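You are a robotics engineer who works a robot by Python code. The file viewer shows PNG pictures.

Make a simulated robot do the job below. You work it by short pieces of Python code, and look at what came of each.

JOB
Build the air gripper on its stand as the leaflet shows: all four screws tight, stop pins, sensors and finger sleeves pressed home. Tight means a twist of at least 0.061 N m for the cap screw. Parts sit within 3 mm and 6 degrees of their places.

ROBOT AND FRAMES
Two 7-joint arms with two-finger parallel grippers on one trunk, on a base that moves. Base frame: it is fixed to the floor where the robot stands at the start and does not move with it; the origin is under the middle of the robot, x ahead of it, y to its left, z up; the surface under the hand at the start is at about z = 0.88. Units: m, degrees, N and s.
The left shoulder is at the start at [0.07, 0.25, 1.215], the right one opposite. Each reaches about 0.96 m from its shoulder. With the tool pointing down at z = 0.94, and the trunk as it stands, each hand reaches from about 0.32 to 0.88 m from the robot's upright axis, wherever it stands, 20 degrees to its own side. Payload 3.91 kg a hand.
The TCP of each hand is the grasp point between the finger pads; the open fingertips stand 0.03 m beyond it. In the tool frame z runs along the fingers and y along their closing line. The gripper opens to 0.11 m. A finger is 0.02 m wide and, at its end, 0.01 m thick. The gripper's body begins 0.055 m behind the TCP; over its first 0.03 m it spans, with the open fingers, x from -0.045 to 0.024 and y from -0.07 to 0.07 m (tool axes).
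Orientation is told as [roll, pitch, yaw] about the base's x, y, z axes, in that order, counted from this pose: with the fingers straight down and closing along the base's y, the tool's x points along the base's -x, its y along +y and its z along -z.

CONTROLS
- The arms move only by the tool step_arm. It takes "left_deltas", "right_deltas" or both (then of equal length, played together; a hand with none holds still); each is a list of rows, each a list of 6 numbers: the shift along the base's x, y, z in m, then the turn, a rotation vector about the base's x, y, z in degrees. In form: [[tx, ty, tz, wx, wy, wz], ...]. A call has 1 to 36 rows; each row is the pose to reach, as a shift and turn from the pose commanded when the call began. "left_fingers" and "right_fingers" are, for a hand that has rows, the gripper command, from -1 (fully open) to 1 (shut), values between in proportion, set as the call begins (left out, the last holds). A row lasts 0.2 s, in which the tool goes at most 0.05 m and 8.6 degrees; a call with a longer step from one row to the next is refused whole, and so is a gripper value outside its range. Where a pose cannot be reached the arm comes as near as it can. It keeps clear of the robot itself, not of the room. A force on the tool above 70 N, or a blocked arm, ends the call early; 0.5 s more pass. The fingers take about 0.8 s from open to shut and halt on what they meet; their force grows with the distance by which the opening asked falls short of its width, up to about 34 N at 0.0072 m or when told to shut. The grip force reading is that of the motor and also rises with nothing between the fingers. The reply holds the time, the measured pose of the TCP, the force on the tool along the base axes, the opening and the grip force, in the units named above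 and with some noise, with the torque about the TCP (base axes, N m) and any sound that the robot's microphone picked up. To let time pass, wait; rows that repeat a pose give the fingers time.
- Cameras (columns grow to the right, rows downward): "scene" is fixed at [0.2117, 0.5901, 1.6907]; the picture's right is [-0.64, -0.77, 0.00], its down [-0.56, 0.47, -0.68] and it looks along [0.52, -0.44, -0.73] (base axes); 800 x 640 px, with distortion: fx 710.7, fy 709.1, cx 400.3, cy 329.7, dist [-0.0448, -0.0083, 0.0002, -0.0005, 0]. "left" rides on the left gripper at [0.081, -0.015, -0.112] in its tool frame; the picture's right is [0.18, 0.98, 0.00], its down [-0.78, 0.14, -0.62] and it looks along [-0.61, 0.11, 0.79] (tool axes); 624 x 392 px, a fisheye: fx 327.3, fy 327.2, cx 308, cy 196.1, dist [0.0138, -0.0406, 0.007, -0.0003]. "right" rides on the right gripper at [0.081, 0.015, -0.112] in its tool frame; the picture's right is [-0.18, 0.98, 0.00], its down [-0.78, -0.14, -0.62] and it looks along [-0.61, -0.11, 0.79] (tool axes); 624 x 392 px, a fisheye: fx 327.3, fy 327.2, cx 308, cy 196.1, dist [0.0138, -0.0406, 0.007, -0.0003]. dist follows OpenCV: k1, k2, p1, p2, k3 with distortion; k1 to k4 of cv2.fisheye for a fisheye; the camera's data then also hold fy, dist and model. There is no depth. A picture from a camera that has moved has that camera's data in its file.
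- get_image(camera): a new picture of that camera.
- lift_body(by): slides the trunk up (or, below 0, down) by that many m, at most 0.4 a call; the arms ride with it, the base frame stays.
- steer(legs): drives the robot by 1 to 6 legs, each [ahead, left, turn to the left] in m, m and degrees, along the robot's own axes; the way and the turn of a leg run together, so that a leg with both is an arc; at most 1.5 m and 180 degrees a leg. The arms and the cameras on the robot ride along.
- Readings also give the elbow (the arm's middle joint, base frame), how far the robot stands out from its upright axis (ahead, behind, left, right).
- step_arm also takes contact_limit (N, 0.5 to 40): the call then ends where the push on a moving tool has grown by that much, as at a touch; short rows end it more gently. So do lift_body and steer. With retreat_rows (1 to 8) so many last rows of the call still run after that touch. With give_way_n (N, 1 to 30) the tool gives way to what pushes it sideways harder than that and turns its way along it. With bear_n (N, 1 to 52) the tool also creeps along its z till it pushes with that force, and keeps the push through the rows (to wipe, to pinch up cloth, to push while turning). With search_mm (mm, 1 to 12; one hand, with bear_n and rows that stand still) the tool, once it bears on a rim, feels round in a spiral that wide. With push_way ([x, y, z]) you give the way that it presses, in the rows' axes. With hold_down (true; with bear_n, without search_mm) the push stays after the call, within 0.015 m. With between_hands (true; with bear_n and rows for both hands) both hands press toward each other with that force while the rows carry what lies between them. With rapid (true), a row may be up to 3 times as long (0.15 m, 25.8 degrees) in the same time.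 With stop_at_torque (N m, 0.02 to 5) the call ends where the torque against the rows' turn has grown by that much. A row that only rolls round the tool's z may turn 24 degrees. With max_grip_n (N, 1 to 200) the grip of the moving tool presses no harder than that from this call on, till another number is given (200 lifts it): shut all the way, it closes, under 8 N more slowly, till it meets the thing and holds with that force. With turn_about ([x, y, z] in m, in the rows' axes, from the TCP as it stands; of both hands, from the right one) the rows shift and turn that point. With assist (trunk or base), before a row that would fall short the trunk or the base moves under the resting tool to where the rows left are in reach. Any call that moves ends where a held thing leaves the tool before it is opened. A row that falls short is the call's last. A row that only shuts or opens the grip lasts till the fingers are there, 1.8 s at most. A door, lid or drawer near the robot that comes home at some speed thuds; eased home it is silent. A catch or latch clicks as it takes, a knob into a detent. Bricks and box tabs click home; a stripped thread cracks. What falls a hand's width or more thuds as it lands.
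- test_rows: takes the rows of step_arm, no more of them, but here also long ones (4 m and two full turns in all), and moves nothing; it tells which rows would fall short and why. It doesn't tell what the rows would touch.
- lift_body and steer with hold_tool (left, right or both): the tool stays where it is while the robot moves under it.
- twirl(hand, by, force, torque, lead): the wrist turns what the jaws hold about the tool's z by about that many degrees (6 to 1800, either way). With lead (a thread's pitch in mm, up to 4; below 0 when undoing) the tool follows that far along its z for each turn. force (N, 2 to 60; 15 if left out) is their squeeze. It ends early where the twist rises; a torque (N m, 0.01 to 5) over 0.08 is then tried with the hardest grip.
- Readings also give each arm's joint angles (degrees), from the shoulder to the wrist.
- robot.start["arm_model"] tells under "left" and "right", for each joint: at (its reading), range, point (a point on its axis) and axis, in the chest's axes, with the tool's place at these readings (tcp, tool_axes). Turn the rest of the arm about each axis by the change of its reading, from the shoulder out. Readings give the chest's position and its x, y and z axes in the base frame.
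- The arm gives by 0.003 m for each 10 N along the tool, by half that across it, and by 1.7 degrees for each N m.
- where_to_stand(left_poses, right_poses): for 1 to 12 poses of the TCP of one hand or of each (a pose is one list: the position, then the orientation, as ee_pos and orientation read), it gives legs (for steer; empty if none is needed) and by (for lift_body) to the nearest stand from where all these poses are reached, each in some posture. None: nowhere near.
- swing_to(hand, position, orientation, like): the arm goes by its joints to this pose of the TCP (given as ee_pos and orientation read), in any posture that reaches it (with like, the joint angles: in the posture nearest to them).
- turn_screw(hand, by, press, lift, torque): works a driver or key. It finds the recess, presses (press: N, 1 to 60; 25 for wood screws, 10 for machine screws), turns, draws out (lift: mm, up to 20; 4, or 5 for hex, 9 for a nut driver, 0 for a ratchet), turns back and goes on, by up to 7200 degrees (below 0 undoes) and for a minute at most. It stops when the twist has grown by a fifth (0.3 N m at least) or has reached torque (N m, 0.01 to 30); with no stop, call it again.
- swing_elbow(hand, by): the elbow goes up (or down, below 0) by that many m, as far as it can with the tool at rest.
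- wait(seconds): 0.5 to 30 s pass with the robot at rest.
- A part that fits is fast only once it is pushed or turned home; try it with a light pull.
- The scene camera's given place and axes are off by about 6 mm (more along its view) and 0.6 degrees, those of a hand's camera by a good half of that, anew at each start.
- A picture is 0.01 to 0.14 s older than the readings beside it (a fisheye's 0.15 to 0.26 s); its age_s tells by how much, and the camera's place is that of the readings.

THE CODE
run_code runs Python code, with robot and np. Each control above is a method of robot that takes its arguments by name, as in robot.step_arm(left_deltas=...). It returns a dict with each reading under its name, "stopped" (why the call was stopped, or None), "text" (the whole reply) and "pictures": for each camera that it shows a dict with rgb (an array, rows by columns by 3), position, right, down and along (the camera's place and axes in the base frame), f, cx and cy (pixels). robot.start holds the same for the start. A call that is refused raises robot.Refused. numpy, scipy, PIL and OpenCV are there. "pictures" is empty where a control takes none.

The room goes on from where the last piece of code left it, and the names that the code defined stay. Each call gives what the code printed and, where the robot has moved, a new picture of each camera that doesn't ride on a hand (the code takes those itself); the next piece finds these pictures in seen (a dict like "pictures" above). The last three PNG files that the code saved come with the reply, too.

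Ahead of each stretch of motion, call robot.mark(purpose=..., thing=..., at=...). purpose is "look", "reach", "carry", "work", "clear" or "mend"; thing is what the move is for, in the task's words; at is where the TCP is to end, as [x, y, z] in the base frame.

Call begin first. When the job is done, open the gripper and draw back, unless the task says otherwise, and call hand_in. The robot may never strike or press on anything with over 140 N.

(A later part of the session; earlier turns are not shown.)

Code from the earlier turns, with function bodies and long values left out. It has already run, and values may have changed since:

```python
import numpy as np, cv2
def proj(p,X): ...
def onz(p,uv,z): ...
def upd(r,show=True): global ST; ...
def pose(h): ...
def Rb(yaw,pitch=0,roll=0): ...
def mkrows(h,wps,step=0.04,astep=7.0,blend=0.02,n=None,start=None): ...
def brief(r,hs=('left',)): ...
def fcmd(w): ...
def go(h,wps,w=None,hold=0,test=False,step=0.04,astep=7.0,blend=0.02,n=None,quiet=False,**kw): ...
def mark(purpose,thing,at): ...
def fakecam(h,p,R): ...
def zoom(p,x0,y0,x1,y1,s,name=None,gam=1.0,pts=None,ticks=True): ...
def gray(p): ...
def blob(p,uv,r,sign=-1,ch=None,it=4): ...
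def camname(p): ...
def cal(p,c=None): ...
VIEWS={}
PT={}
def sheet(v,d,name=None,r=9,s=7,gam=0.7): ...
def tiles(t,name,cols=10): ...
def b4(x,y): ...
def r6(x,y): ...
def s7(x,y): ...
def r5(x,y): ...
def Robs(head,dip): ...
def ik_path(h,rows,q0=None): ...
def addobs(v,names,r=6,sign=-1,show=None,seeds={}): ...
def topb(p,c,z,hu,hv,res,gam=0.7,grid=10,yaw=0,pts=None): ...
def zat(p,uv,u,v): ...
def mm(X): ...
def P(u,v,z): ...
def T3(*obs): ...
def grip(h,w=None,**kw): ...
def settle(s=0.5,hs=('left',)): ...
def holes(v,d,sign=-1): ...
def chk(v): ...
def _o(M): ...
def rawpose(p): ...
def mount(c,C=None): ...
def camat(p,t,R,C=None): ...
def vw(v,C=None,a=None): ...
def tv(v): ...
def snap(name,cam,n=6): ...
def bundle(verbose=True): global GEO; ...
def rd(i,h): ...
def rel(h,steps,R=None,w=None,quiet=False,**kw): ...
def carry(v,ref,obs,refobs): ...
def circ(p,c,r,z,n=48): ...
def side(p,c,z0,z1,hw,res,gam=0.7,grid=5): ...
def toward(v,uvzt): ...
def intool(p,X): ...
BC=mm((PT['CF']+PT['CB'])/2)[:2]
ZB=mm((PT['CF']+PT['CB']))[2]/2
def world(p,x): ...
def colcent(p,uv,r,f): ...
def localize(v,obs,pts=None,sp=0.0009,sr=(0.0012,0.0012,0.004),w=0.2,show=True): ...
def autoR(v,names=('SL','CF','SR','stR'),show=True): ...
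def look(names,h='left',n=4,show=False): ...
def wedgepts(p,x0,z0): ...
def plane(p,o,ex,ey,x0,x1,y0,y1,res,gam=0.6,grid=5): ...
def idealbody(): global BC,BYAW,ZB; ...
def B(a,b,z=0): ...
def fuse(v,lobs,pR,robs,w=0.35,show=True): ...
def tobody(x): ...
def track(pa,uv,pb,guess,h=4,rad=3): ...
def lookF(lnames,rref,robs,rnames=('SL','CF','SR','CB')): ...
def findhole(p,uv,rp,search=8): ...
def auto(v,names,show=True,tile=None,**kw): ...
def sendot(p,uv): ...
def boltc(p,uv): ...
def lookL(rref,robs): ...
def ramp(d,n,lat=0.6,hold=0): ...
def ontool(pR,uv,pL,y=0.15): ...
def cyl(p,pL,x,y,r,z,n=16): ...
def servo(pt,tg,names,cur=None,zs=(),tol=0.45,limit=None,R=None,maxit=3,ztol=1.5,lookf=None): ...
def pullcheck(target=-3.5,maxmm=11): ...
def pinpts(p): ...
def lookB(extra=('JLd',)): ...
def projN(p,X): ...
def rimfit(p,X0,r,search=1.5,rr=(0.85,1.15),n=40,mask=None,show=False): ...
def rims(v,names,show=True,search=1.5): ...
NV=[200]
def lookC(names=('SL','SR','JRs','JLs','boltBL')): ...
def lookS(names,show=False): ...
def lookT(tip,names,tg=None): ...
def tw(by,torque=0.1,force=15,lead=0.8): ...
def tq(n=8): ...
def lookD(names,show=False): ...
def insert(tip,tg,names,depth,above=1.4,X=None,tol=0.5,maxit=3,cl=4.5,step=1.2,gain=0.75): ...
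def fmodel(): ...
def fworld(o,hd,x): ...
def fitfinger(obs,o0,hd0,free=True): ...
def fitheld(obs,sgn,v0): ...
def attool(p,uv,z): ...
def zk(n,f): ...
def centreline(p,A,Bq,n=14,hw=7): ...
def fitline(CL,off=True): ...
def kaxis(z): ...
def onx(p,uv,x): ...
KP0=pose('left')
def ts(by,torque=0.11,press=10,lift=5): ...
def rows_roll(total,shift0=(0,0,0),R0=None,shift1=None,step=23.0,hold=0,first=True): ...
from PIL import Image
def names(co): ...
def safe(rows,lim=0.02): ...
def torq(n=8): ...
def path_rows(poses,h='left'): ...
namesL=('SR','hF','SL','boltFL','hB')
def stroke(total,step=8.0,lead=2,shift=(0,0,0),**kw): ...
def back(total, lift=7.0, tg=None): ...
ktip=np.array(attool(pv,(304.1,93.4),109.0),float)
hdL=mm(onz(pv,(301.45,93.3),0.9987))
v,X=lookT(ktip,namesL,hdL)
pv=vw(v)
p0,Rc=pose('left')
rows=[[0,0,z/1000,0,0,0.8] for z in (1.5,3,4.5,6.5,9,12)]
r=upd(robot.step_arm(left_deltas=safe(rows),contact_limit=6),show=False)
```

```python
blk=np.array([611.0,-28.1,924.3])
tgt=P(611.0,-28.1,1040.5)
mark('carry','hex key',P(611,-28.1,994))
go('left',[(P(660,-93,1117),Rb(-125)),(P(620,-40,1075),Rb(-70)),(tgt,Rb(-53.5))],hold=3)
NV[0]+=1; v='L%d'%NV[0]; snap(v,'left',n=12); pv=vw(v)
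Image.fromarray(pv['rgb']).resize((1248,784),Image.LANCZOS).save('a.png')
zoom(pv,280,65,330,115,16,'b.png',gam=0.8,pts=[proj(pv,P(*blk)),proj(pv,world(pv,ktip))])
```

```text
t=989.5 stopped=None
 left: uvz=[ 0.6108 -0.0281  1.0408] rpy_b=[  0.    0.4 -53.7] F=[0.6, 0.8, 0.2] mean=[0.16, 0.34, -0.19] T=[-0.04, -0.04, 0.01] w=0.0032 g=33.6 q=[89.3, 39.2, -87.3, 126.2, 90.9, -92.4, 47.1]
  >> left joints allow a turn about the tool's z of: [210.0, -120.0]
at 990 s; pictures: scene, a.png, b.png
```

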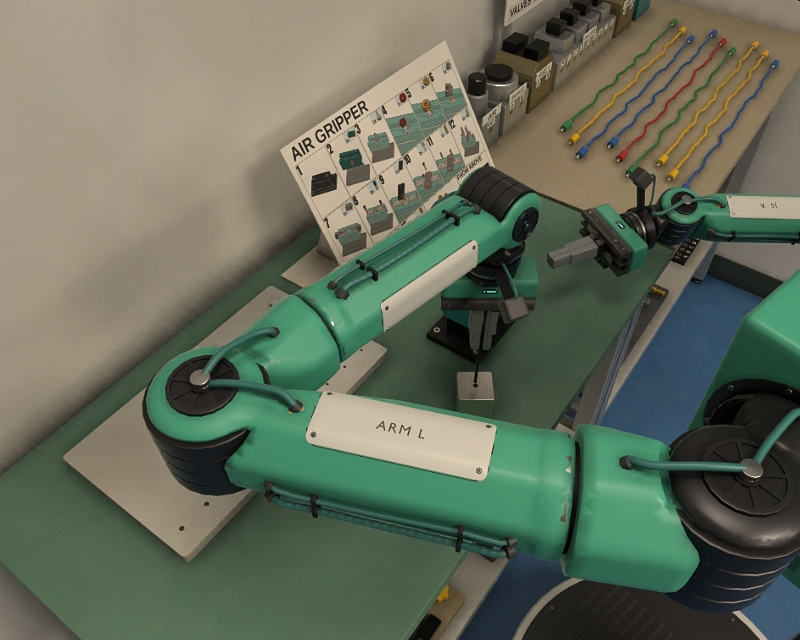

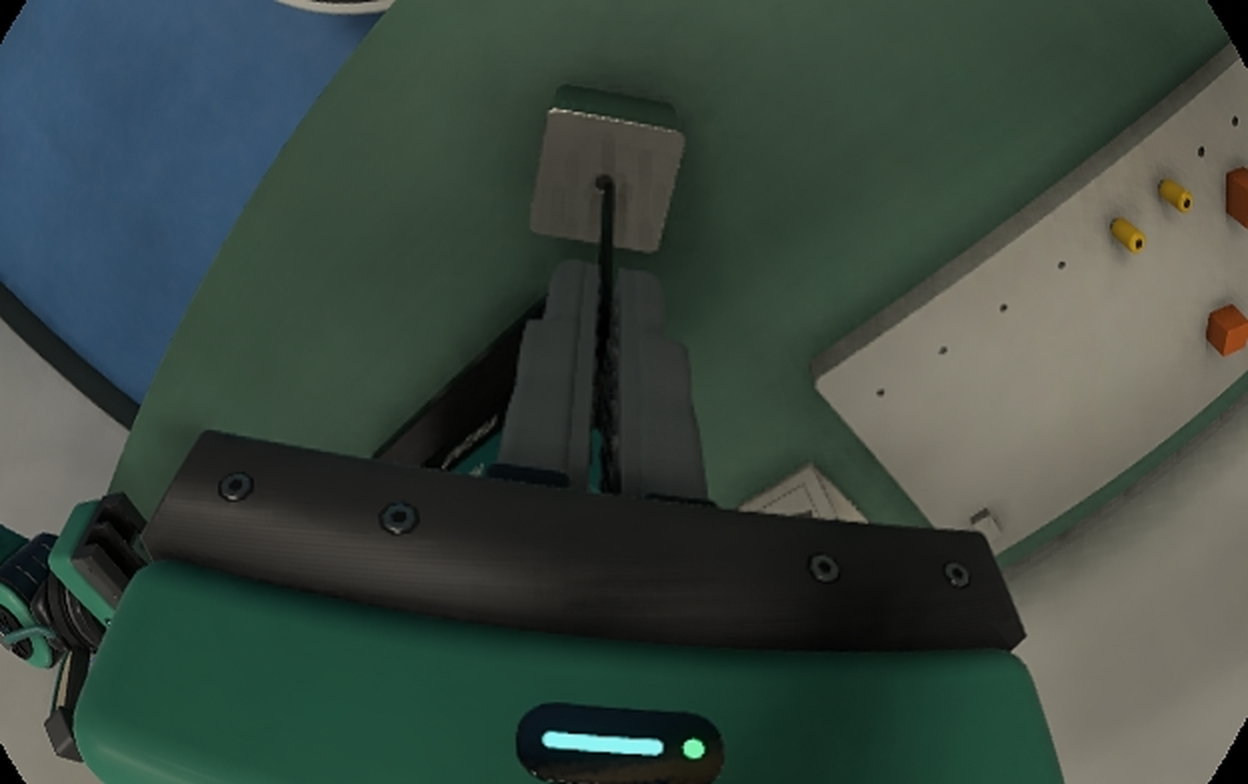

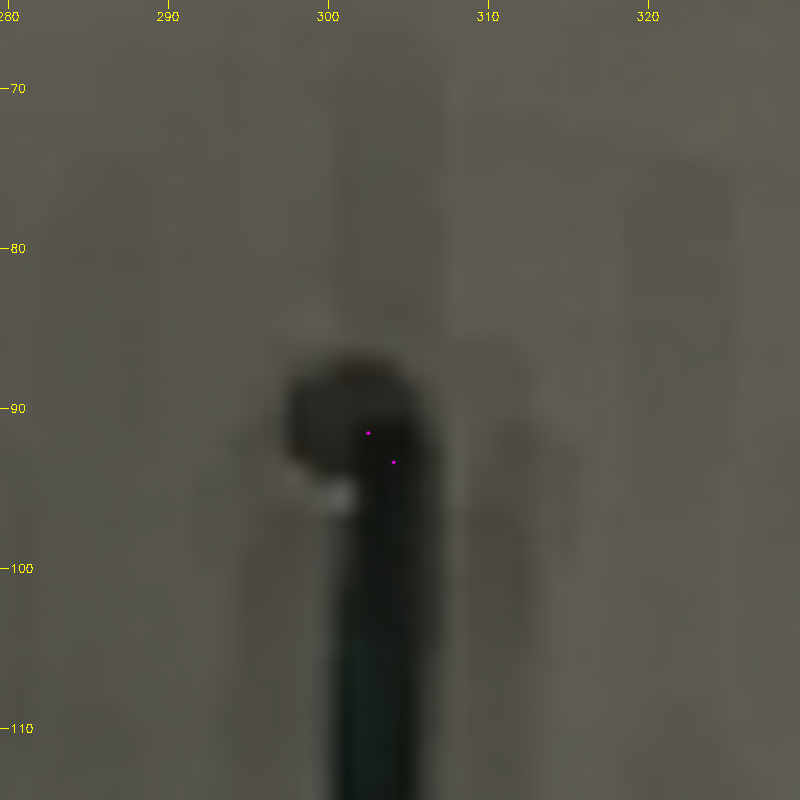

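```python
ktip=np.array(attool(pv,(304.1,93.3),108.0),float); print(ktip)
Xh=mm(onz(pv,(301.6,90.8),0.9243)); X=mm(world(pv,ktip)); print(Xh,X)
d_=Xh+[0,0,2.5]-X
rel('left',[(0.9*d_[0],0.9*d_[1],d_[2])]*3)
NV[0]+=1; v='L%d'%NV[0]; snap(v,'left',n=12); pv=vw(v)
print(mm(world(pv,ktip)))
zoom(pv,285,75,325,115,20,'b.png',gam=0.7,pts=[proj(pv,P(*Xh)),proj(pv,world(pv,ktip))])
```

```text
[  0.5474   0.5156 108.    ]
[610.1 -28.2 924.3] [610.4 -25.9 933.3]
t=990.2 stopped=None
 left: uvz=[ 0.6104 -0.0302  1.0361] rpy_b=[  0.    0.3 -53.8] F=[0.4, 0.6, -1.0] mean=[0.16, -0.11, -0.1] T=[0.01, -0.01, 0.01] w=0.0032 g=34.4 q=[89.8, 38.7, -88.5, 126.0, 90.7, -91.4, 47.3]
  >> left joints allow a turn about the tool's z of: [220.0, -120.0]
[610.3 -28.8 928.1]
at 990 s; pictures: scene, b.png
```

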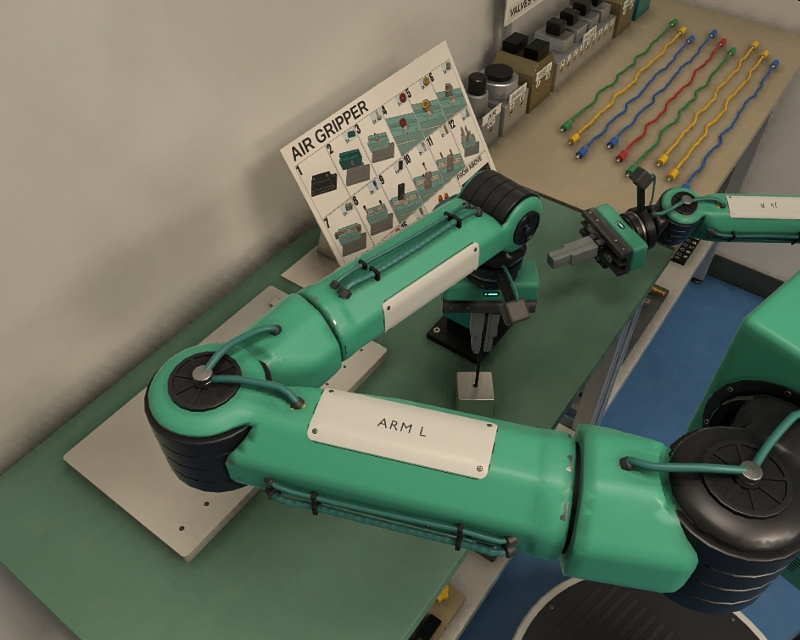

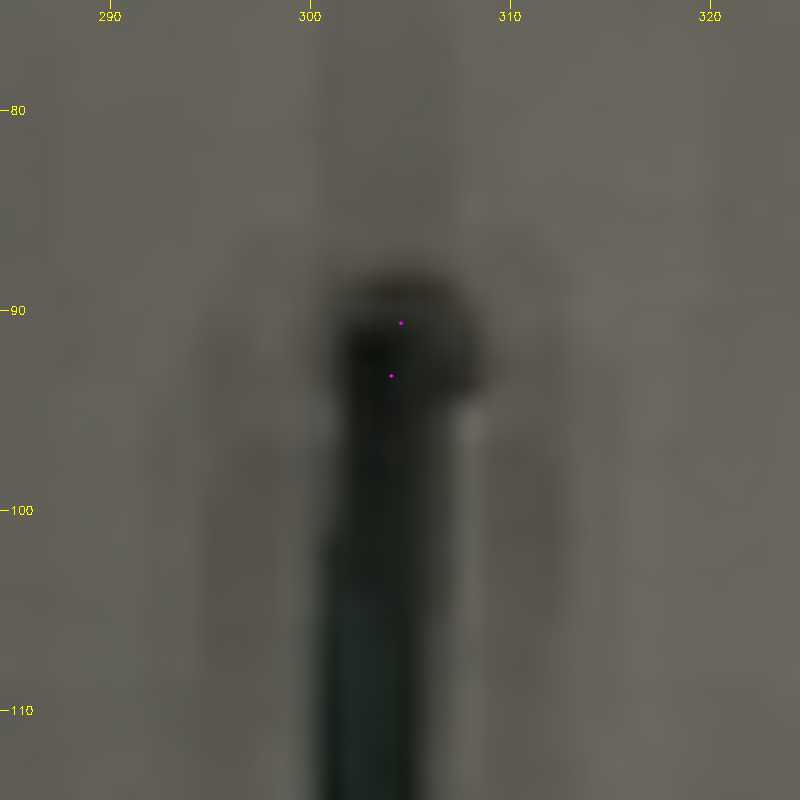

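```python
steps=[(0.5,-0.2,-z) for z in (2,4,6.5,10,15,20,25,30,35,38,40,41.5,43,44.5,46)]
r=rel('left',steps,contact_limit=4)
NV[0]+=1; v='L%d'%NV[0]; snap(v,'left',n=6); pv=vw(v)
print(mm(world(pv,ktip)))
Image.fromarray(pv['rgb']).resize((1248,784),Image.LANCZOS).save('a.png')
```

```text
t=994.0 stopped=stopped in row 15 (left hand): the force on the tool changed by as much as was asked; the commanded pose now lies on the row's line, as far along as the tool got
 left: uvz=[ 0.6129 -0.0291  0.992 ] rpy_b=[ -0.1   0.1 -53.3] F=[0.2, 0.3, -0.2] mean=None T=[0.02, 0.04, -0.01] w=0.0032 g=34.0 q=[85.5, 38.9, -91.3, 125.8, 84.6, -88.7, 47.5]
  >> left joints allow a turn about the tool's z of: [220.0, -120.0]
  >> stopped in row 15 (left hand): the force on the tool changed by as much as was asked; the commanded pose now lies on the row's line, as far along as the tool got
[611.4 -28.7 883.9]
at 994 s; pictures: scene, a.png
```

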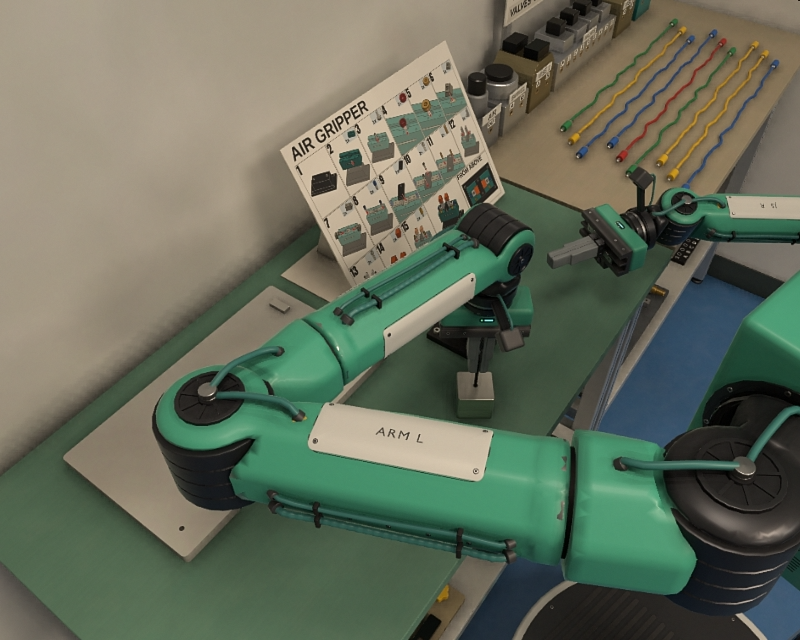

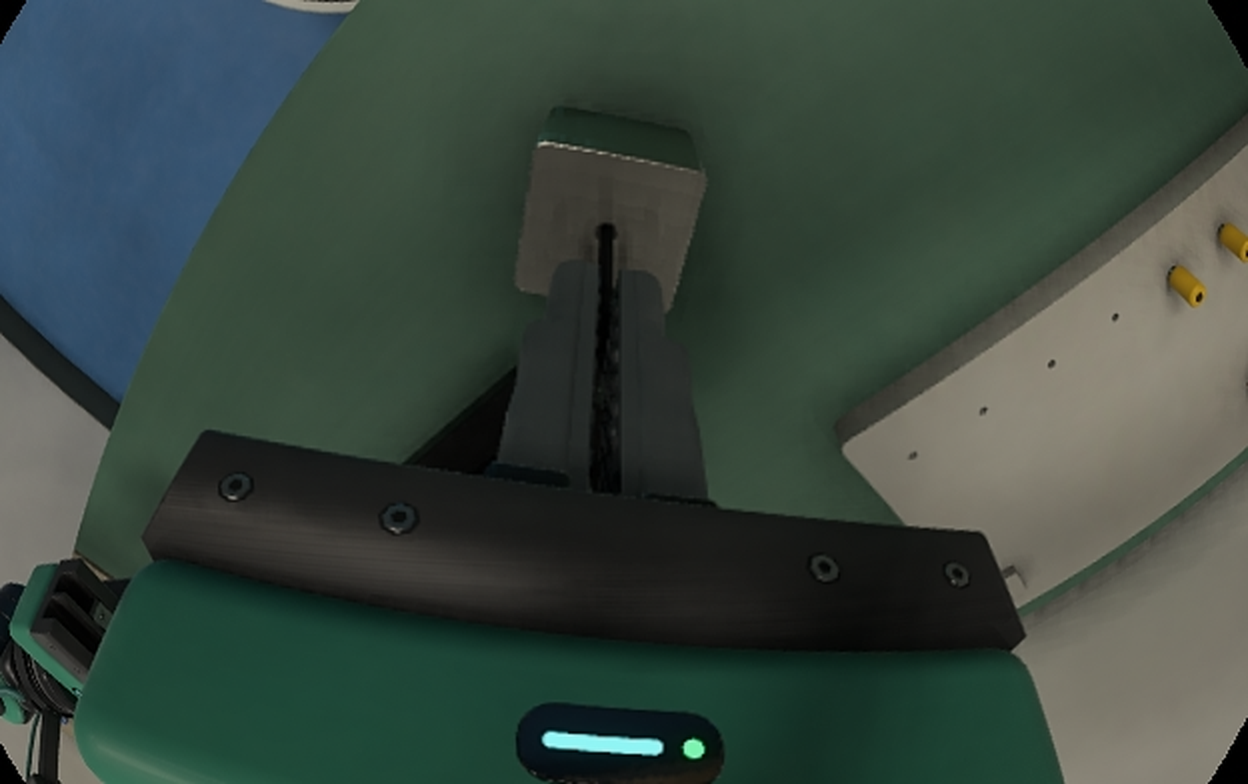

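```python
s1=np.array([835,254,915.]); s2=np.array([923,218,915.])
best=[]
for n_ in VIEWS:
    try: p_=vw(n_)
    except Exception as e: continue
    for k,s_ in (('s1',s1),('s2',s2)):
        uv=proj(p_,P(*s_)); H,W_=p_['rgb'].shape[:2]
        dvec=P(*s_)-np.array(p_['position'])
        if dvec@np.array(p_['along'])>0 and 15<uv[0]<W_-15 and 15<uv[1]<H-15:
            c=p_['rgb'][int(uv[1]),int(uv[0])].astype(int)
            if c[0]>1.6*c[1] and c[0]>70: best.append((k,round(np.linalg.norm(dvec)/p_['f']*1000,2),n_,np.round(uv).tolist(),np.round(mm(np.array(p_['position']))).tolist()))
for k in ('s1','s2'):
    for b in sorted([b for b in best if b[0]==k],key=lambda b:b[1])[:14]: print(b)
```

```text
('s1', np.float64(0.39), 'L16', [267.0, 64.0], [800.0, 264.0, 1037.0])
('s1', np.float64(0.39), 'L46', [259.0, 79.0], [844.0, 296.0, 1035.0])
('s1', np.float64(0.4), 'L45', [261.0, 73.0], [844.0, 294.0, 1038.0])
('s1', np.float64(0.44), 'L224', [403.0, 135.0], [783.0, 309.0, 1039.0])
('s1', np.float64(0.45), 'L15', [270.0, 54.0], [798.0, 264.0, 1058.0])
('s1', np.float64(0.45), 'L21', [114.0, 43.0], [804.0, 329.0, 1037.0])
('s1', np.float64(0.45), 'L44', [267.0, 59.0], [845.0, 294.0, 1058.0])
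('s1', np.float64(0.45), 'L225', [402.0, 135.0], [782.0, 310.0, 1040.0])
('s1', np.float64(0.51), 'L231', [377.0, 203.0], [782.0, 349.0, 1040.0])
('s1', np.float64(0.52), 'L20', [139.0, 33.0], [802.0, 330.0, 1062.0])
('s1', np.float64(0.52), 'L64', [391.0, 115.0], [782.0, 313.0, 1065.0])
('s1', np.float64(0.55), 'L230', [371.0, 190.0], [782.0, 352.0, 1055.0])
('s1', np.float64(0.57), 'L26', [319.0, 244.0], [844.0, 388.0, 1042.0])
('s1', np.float64(0.6), 'L119', [44.0, 80.0], [969.0, 306.0, 1051.0])
('s2', np.float64(0.5), 'L45', [426.0, 191.0], [844.0, 294.0, 1038.0])
('s2', np.float64(0.5), 'L46', [427.0, 196.0], [844.0, 296.0, 1035.0])
('s2', np.float64(0.51), 'L119', [188.0, 151.0], [969.0, 306.0, 1051.0])
('s2', np.float64(0.52), 'L120', [186.0, 153.0], [970.0, 307.0, 1051.0])
('s2', np.float64(0.55), 'L16', [182.0, 220.0], [800.0, 264.0, 1037.0])
('s2', np.float64(0.55), 'L44', [417.0, 167.0], [845.0, 294.0, 1058.0])
('s2', np.float64(0.58), 'L33', [199.0, 137.0], [971.0, 310.0, 1075.0])
('s2', np.float64(0.58), 'L249', [595.0, 50.0], [783.0, 197.0, 1040.0])
('s2', np.float64(0.6), 'L15', [191.0, 196.0], [798.0, 264.0, 1058.0])
('s2', np.float64(0.6), 'L71', [174.0, 154.0], [876.0, 330.0, 1071.0])
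('s2', np.float64(0.6), 'L72', [175.0, 154.0], [876.0, 329.0, 1070.0])
('s2', np.float64(0.6), 'L85', [581.0, 39.0], [784.0, 196.0, 1050.0])
('s2', np.float64(0.62), 'L21', [80.0, 196.0], [804.0, 329.0, 1037.0])
('s2', np.float64(0.64), 'L224', [512.0, 220.0], [783.0, 309.0, 1039.0])
at 994 s; pictures: none, as the robot has not moved
```

```python
def crop(n_,X,h=48,s=5,gam=0.75,pts=None):
    p_=vw(n_); uv=proj(p_,P(*X)); x,y=int(uv[0]),int(uv[1])
    H,W_=p_['rgb'].shape[:2]; x=min(max(x,h),W_-h); y=min(max(y,h),H-h)
    return zoom(p_,x-h,y-h,x+h,y+h,s,None,gam=gam,pts=pts)
tiles([crop(n_,s1+[0,0,-8]) for n_ in ('L16','L46','L224','L21','L231','L119')],'a.png',3)
tiles([crop(n_,s2+[0,0,-8],40,6) for n_ in ('L45','L119','L16','L249','L71','L224')],'b.png',3)
snap('R115','right',n=16)
zoom(vw('R115'),400,20,624,210,6,'c.png',gam=0.8)
```

```text
at 994 s; pictures: a.png, b.png, c.png
```

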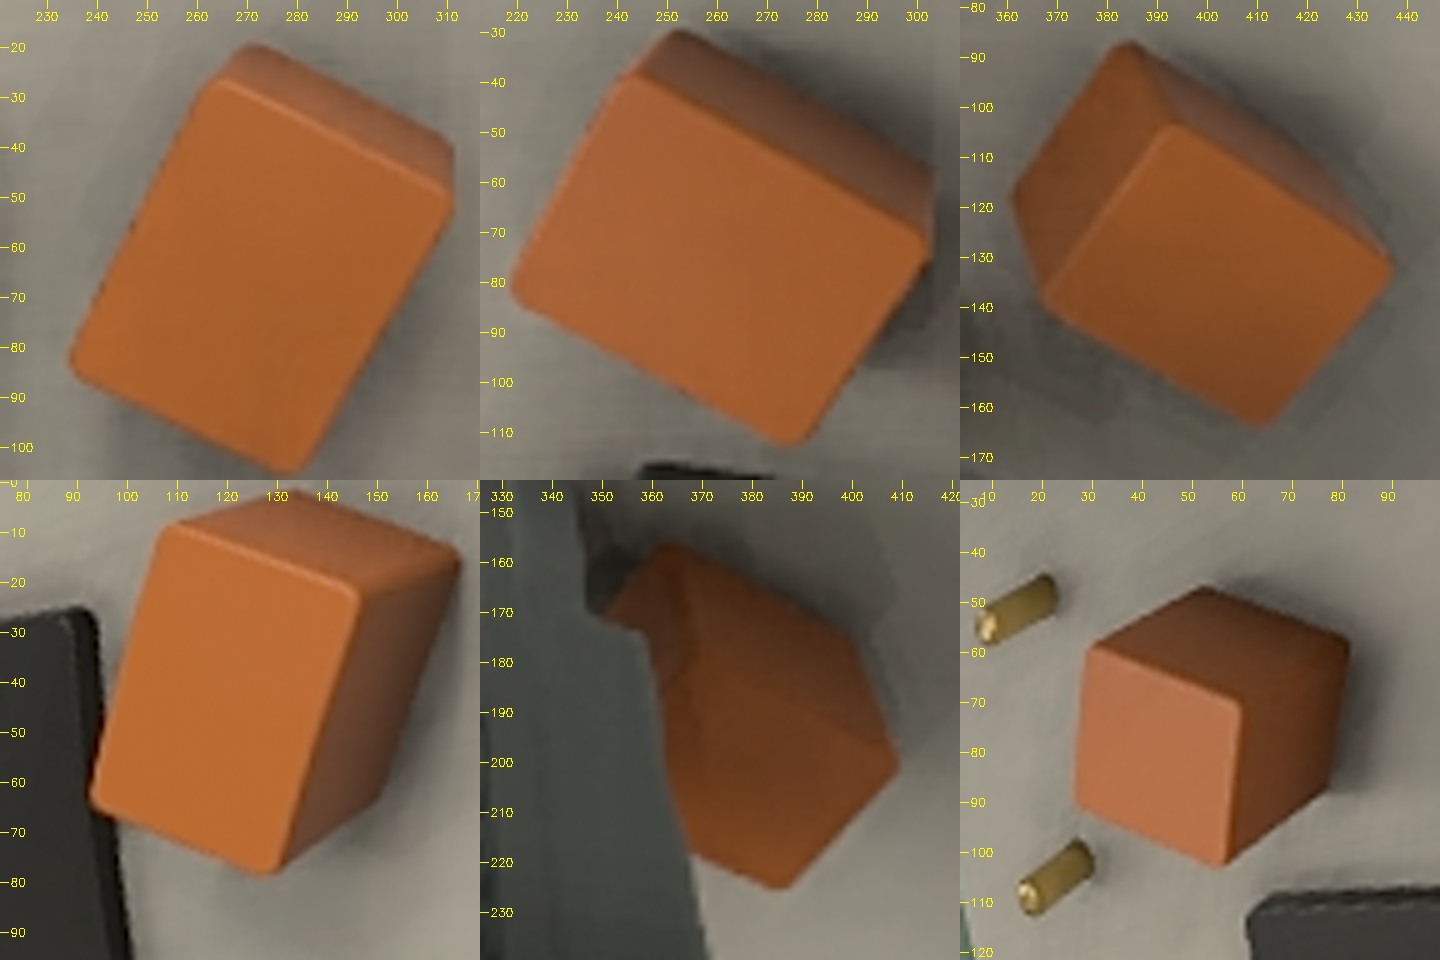

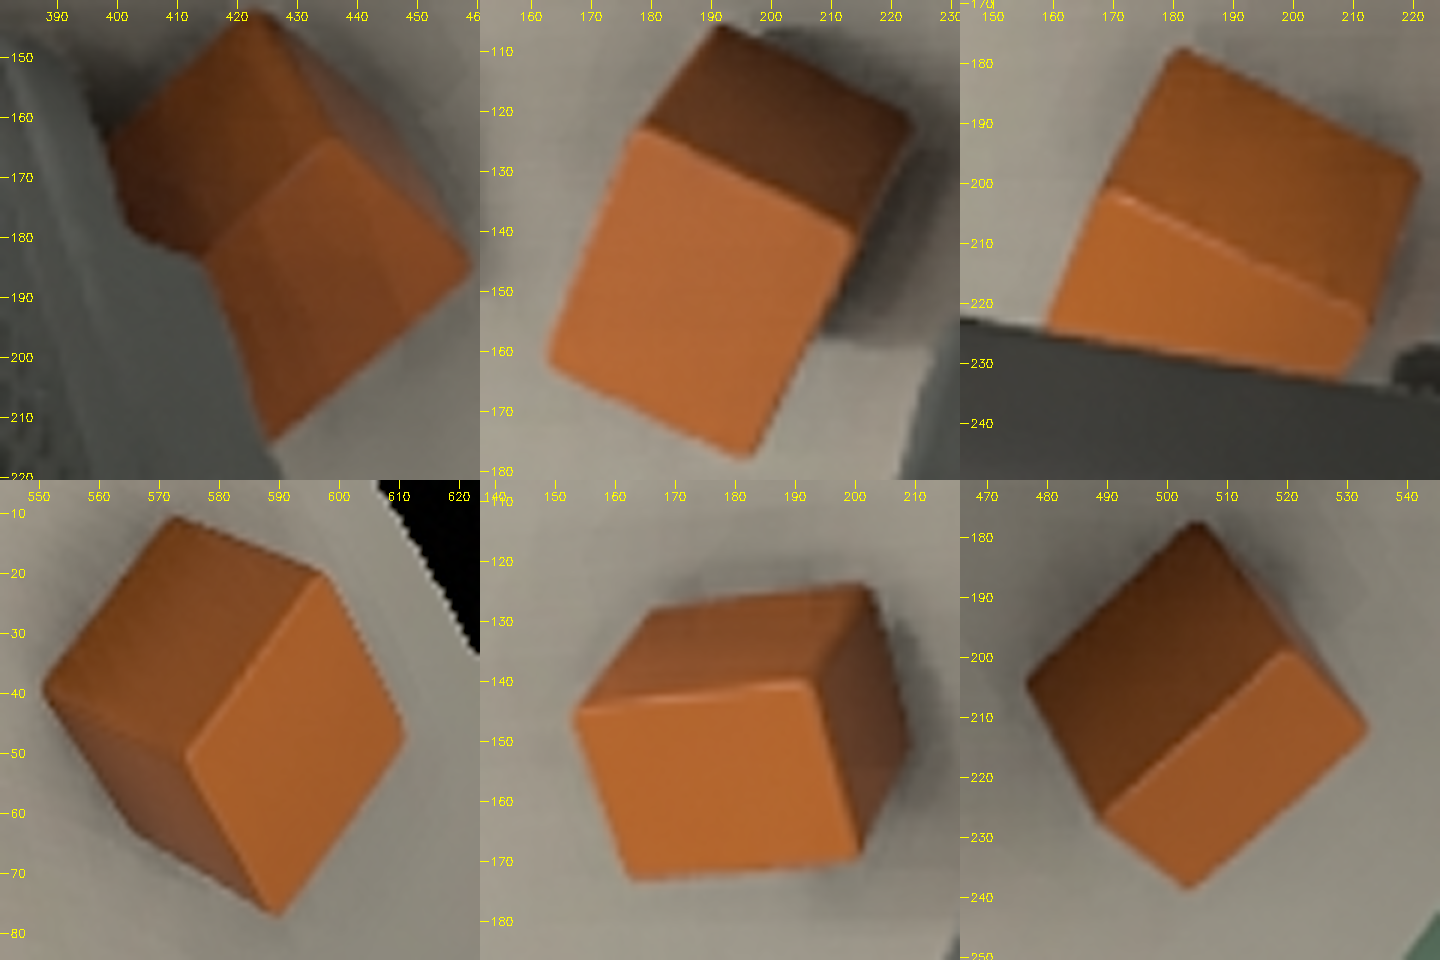

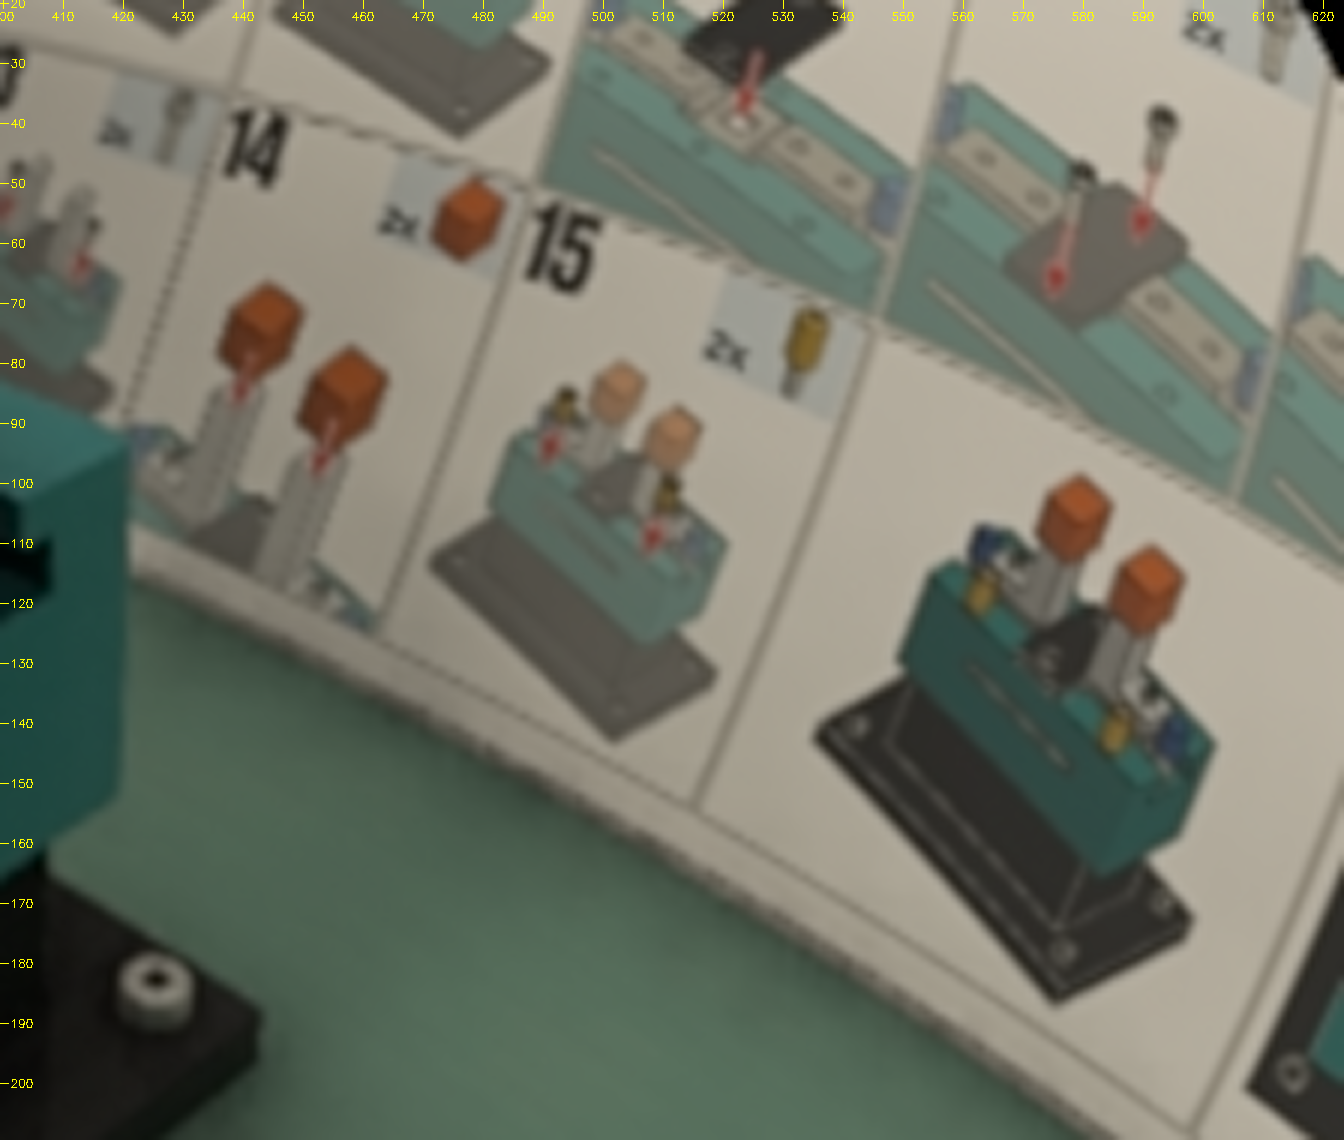

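```python
import cv2
from scipy.optimize import least_squares
from scipy.ndimage import map_coordinates, gaussian_filter
from scipy.spatial import ConvexHull
def orange_edge(p_,X,rad):
    im=np.asarray(p_.get('f32',p_['rgb']),float)
    if im.max()<=1.5: im=im*255
    sc=(im[...,0]-im[...,2])-0.9*(im[...,1]-im[...,2])*1.0-0.12*im[...,0]   # orange-ness, 0 on grey and yellow
    sc=(im[...,0]-im[...,1])/(im[...,0]+12)
    uv=proj(p_,P(*X)); m=(sc>0.24).astype(np.uint8)
    nlab,lab=cv2.connectedComponents(m); k=lab[int(round(uv[1])),int(round(uv[0]))]
    if k==0: return np.zeros((0,2))
    dr=im[...,0]-im[...,1]
    cs,_=cv2.findContours((lab==k).astype(np.uint8),cv2.RETR_EXTERNAL,cv2.CHAIN_APPROX_NONE)
    c=max(cs,key=len)[:,0,:].astype(float); out=[]
    g=gaussian_filter((lab==k).astype(float),1.5); gy,gx=np.gradient(g)
    H,W_=m.shape
    for x,y in c:
        if not(4<x<W_-5 and 4<y<H-5): continue
        nn=-np.array([gx[int(y),int(x)],gy[int(y),int(x)]]); nn/=np.linalg.norm(nn)+1e-9
        t_=np.linspace(-2.5,3.5,25); pr_=[map_coordinates(im[...,ch],[y+t_*nn[1],x+t_*nn[0]],order=1) for ch in range(3)]
        a_=np.array([q[:3].mean() for q in pr_]); b_=np.array([q[-3:].mean() for q in pr_])
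        w_=(np.array(pr_).T-a_)@(b_-a_)/((b_-a_)@(b_-a_)+1e-6)
        i=np.argmax(w_>0.5)
        if i==0: continue
        tt=t_[i-1]+(t_[i]-t_[i-1])*(0.5-w_[i-1])/(w_[i]-w_[i-1])
        out.append([x+tt*nn[0],y+tt*nn[1],*b_])
    return np.array(out)
def boxpts(c,yaw,L,W_,z0,z1,rr=0.9):
    e1=np.array([np.cos(np.radians(yaw)),np.sin(np.radians(yaw))]); e2=np.array([-e1[1],e1[0]]); pts=[]
    for sx in(-1,1):
        for sy in(-1,1):
            for (a_,b_,dz) in((0,rr,rr),(rr,0,rr),(rr,rr,0),(0.3*rr,0.3*rr,rr),(0.42*rr,0.42*rr,0.42*rr)):
                q=np.array(c)+sx*(L/2-a_)*e1+sy*(W_/2-b_)*e2
                pts+=[[q[0],q[1],z0+dz*0.3],[q[0],q[1],z1-dz]]
    return np.array(pts)
def hulld(uv,pts):
    h_=ConvexHull(uv); return (pts@h_.equations[:,:2].T+h_.equations[:,2]).max(1)
def pj(p_,Xs): return np.array([proj(p_,P(*x)) for x in Xs])
def fitboxes(views,X0,yaw0):
    E=[]
    for n_ in views:
        e=orange_edge(vw(n_),X0,0); e=e[e[:,2:].mean(1)>68]; E.append(e[::2,:2])
    PV=[vw(n_) for n_ in views]
    def res(x):
        out=[]
        for i,(p_,e) in enumerate(zip(PV,E)):
            o=x[6+3*i:9+3*i]
            out.append(hulld(pj(p_,boxpts(x[:2],x[2],x[3],x[4],894.8,x[5])+o),e)); out.append(o*2.0)
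        return np.concatenate(out)
    s_=least_squares(res,np.r_[X0[:2],yaw0,26,20,917,np.zeros(3*len(views))],loss='soft_l1',f_scale=0.4)
    print(np.round(s_.x[:6],2),'rms',np.sqrt(np.mean(s_.fun**2)).round(2)); print(np.round(s_.x[6:].reshape(-1,3),1).tolist()); return s_.x[:6]
sl1=fitboxes(['L16','L46','L224','L21','L119','L64'],s1,-15)
sl2=fitboxes(['L119','L249','L71','L224','L33'],s2,68)
```

```text
[834.88 255.15 -18.59  26.2   20.36 918.18] rms 0.41
[[0.1, 0.8, 0.5], [0.1, 0.5, 0.0], [-0.4, -0.7, -0.0], [0.0, 1.7, -0.1], [0.1, -0.9, -0.5], [-0.1, -0.6, 0.0]]
[923.03 218.44  67.47  26.29  20.53 917.23] rms 0.41
[[0.0, -0.2, 0.3], [-0.5, 0.1, -1.5], [2.2, 0.4, -0.2], [-0.2, -0.1, -1.3], [0.1, -0.0, 0.2]]
at 994 s; pictures: none, as the robot has not moved
```

```python
print(fcmd(40),fcmd(0.04)); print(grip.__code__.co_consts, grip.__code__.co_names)
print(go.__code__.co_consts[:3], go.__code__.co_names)
print(BYAW,BC,ZB)
print([k for k in PT], np.round(PT['sen1'],4) if 'sen1' in PT else None)
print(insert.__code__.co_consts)
```

```text
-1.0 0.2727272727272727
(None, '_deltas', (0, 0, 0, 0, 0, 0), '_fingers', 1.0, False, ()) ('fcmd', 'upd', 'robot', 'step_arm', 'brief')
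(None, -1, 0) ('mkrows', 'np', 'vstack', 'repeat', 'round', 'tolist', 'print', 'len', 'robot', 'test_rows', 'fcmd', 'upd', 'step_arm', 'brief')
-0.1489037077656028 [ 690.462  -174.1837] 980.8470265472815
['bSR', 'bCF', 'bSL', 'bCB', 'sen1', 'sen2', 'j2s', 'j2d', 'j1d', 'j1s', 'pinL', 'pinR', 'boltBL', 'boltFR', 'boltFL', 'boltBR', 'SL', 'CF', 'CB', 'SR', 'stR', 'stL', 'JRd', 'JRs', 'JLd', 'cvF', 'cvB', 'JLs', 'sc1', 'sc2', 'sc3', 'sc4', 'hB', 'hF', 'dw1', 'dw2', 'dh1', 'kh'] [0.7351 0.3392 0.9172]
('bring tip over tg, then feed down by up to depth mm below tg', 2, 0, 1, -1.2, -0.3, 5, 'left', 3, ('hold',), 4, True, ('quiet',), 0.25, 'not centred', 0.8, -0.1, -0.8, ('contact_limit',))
at 994 s; pictures: none, as the robot has not moved
```

```python
p0,Rc=pose('left')
mark('clear','hex key',p0+P(0,0,50))
rel('left',[(0,0,0),(0,0,0),(0,0,8),(0,0,28),(0,0,50)],w=0.04)
hov=P(sl1[0],sl1[1],962)
mark('reach','finger sleeve',P(sl1[0],sl1[1],934))
go('left',[(P(660,35,1050),Rb(-65)),(P(815,230,995),Rb(-103)),(hov,Rb(sl1[2]-90))],hold=3)
snap('L116','left',n=10); pv=vw('L116')
Image.fromarray(pv['rgb']).resize((1248,784),Image.LANCZOS).save('a.png')
```

```text
t=996.3 stopped=None
 left: uvz=[ 0.612  -0.0319  1.0406] rpy_b=[ -0.1   0.1 -53.3] F=[-0.7, 0.0, 0.4] mean=None T=[0.01, -0.01, 0.01] w=0.0402 g=0.1 q=[89.5, 38.6, -87.2, 125.9, 91.0, -92.3, 47.8]
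  >> left joints allow a turn about the tool's z of: [220.0, -120.0]
t=999.8 stopped=None
 left: uvz=[0.8355 0.2569 0.9627] rpy_b=[   0.4   -0.1 -108.7] F=[-0.3, 0.5, 1.1] mean=[0.29, -0.14, -0.17] T=[0.01, 0.0, 0.0] w=0.0402 g=0.0 q=[82.6, 66.2, -90.0, 94.9, 86.2, -83.0, -65.9]
  >> left joints allow a turn about the tool's z of: [100.0, -230.0]
at 1000 s; pictures: scene, a.png
```

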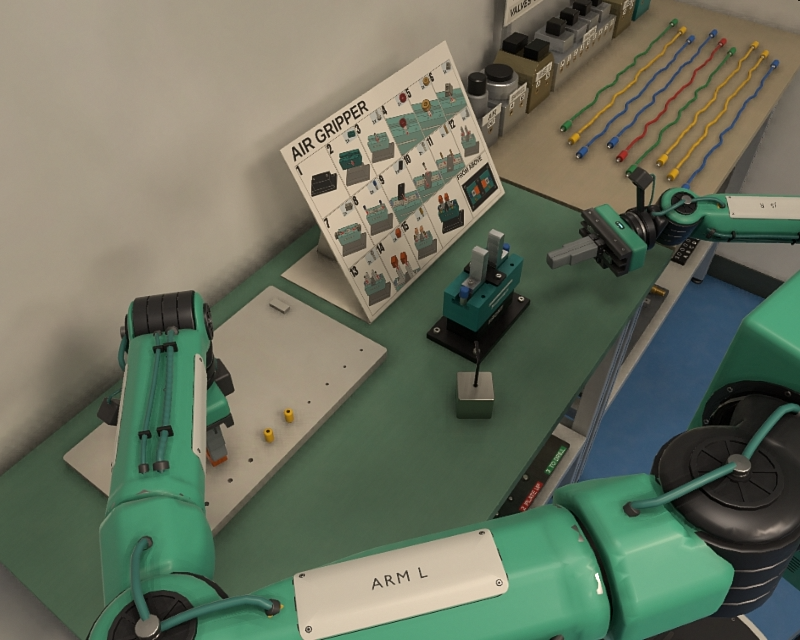

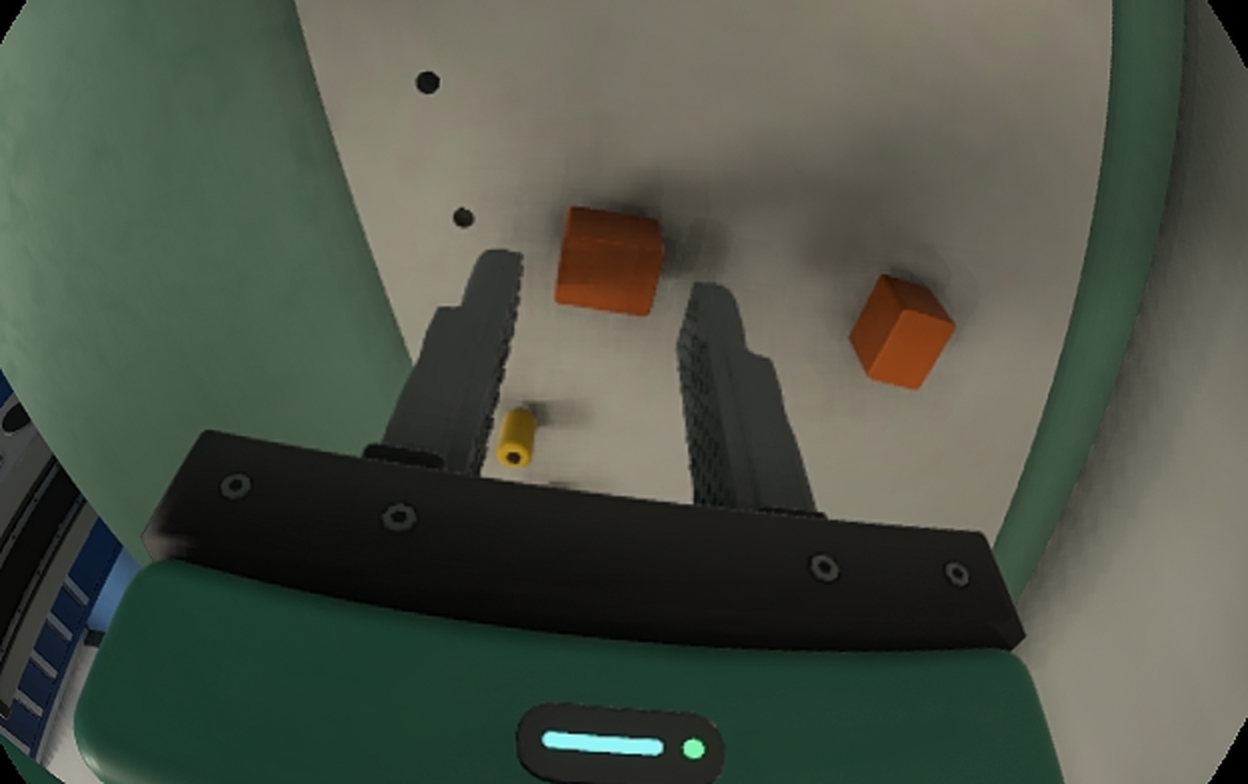

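```python
def fit1(n_,x0,dims=(26.2,20.4),z=(894.8,917.8),free=False,thr=45,show=True):
    p_=vw(n_); e=orange_edge(p_,[x0[0],x0[1],z[1]-3],0); e=e[e[:,2:].mean(1)>thr][:,:2]
    def pts(x): return boxpts(x[:2],x[2],*(x[3:5] if free else dims),z[0],x[5] if free else z[1])
    s_=least_squares(lambda x:hulld(pj(p_,pts(x)),e),np.r_[x0[:3],dims,z[1]] if free else np.array(x0[:3],float),loss='soft_l1',f_scale=0.4)
    print(n_,np.round(s_.x,2),'rms',np.sqrt(np.mean(s_.fun**2)).round(2),len(e))
    if show:
        uv=pj(p_,pts(s_.x)); c=uv.mean(0).astype(int)
        zoom(p_,c[0]-45,c[1]-45,c[0]+45,c[1]+45,9,'b.png',gam=0.7,pts=list(uv))
    return s_.x
f1=fit1('L116',sl1); f1f=fit1('L116',sl1,free=True,show=False)
pv=vw('L116'); print(mm(pv['T'][0]), intool(pv,P(f1[0],f1[1],917.8)))
f2=fit1('L116',sl2,show=False)
```

```text
L116 [835.95 254.2  -18.43] rms 0.42 159
L116 [835.98 254.41 -18.8   26.62  19.96 918.54] rms 0.27 159
[835.  256.5 962.4] [-1.83  1.48 44.57]
L116 [924.91 218.26  67.59] rms 0.24 147
at 1000 s; pictures: b.png
```

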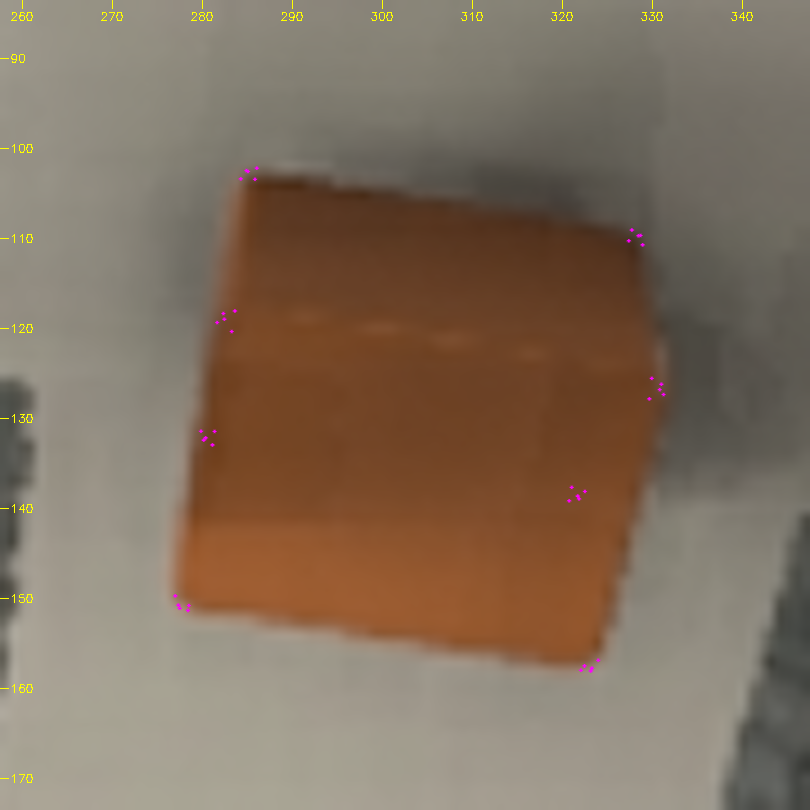

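```python
t0=mm(pv['T'][0]); d_=np.r_[f1[:2]-t0[:2],934.5-t0[2]]; print(d_)
rel('left',[(d_[0],d_[1],-8),(d_[0],d_[1],-20),(d_[0],d_[1],d_[2])]+[tuple(d_)]*2)
snap('L117','left',n=12); pv=vw('L117')
f1=fit1('L117',f1,thr=70); print(mm(pv['T'][0]), intool(pv,P(f1[0],f1[1],917.8)))
Image.fromarray(pv['rgb']).resize((1248,784),Image.LANCZOS).save('a.png')
```

```text
[  0.9457  -2.3033 -27.9   ]
t=1000.9 stopped=None
 left: uvz=[0.8352 0.2541 0.9345] rpy_b=[   0.4   -0.1 -108.7] F=[0.2, -0.2, -0.3] mean=[-0.03, 0.06, -0.19] T=[-0.01, 0.02, 0.0] w=0.0402 g=0.1 q=[80.0, 65.4, -90.6, 93.9, 84.9, -80.2, -65.9]
  >> left joints allow a turn about the tool's z of: [100.0, -230.0]
L117 [834.19 255.64 -18.56] rms 0.42 100
[834.7 254.9 934.9] [ 0.59 -0.87 17.07]
at 1001 s; pictures: scene, b.png, a.png
```

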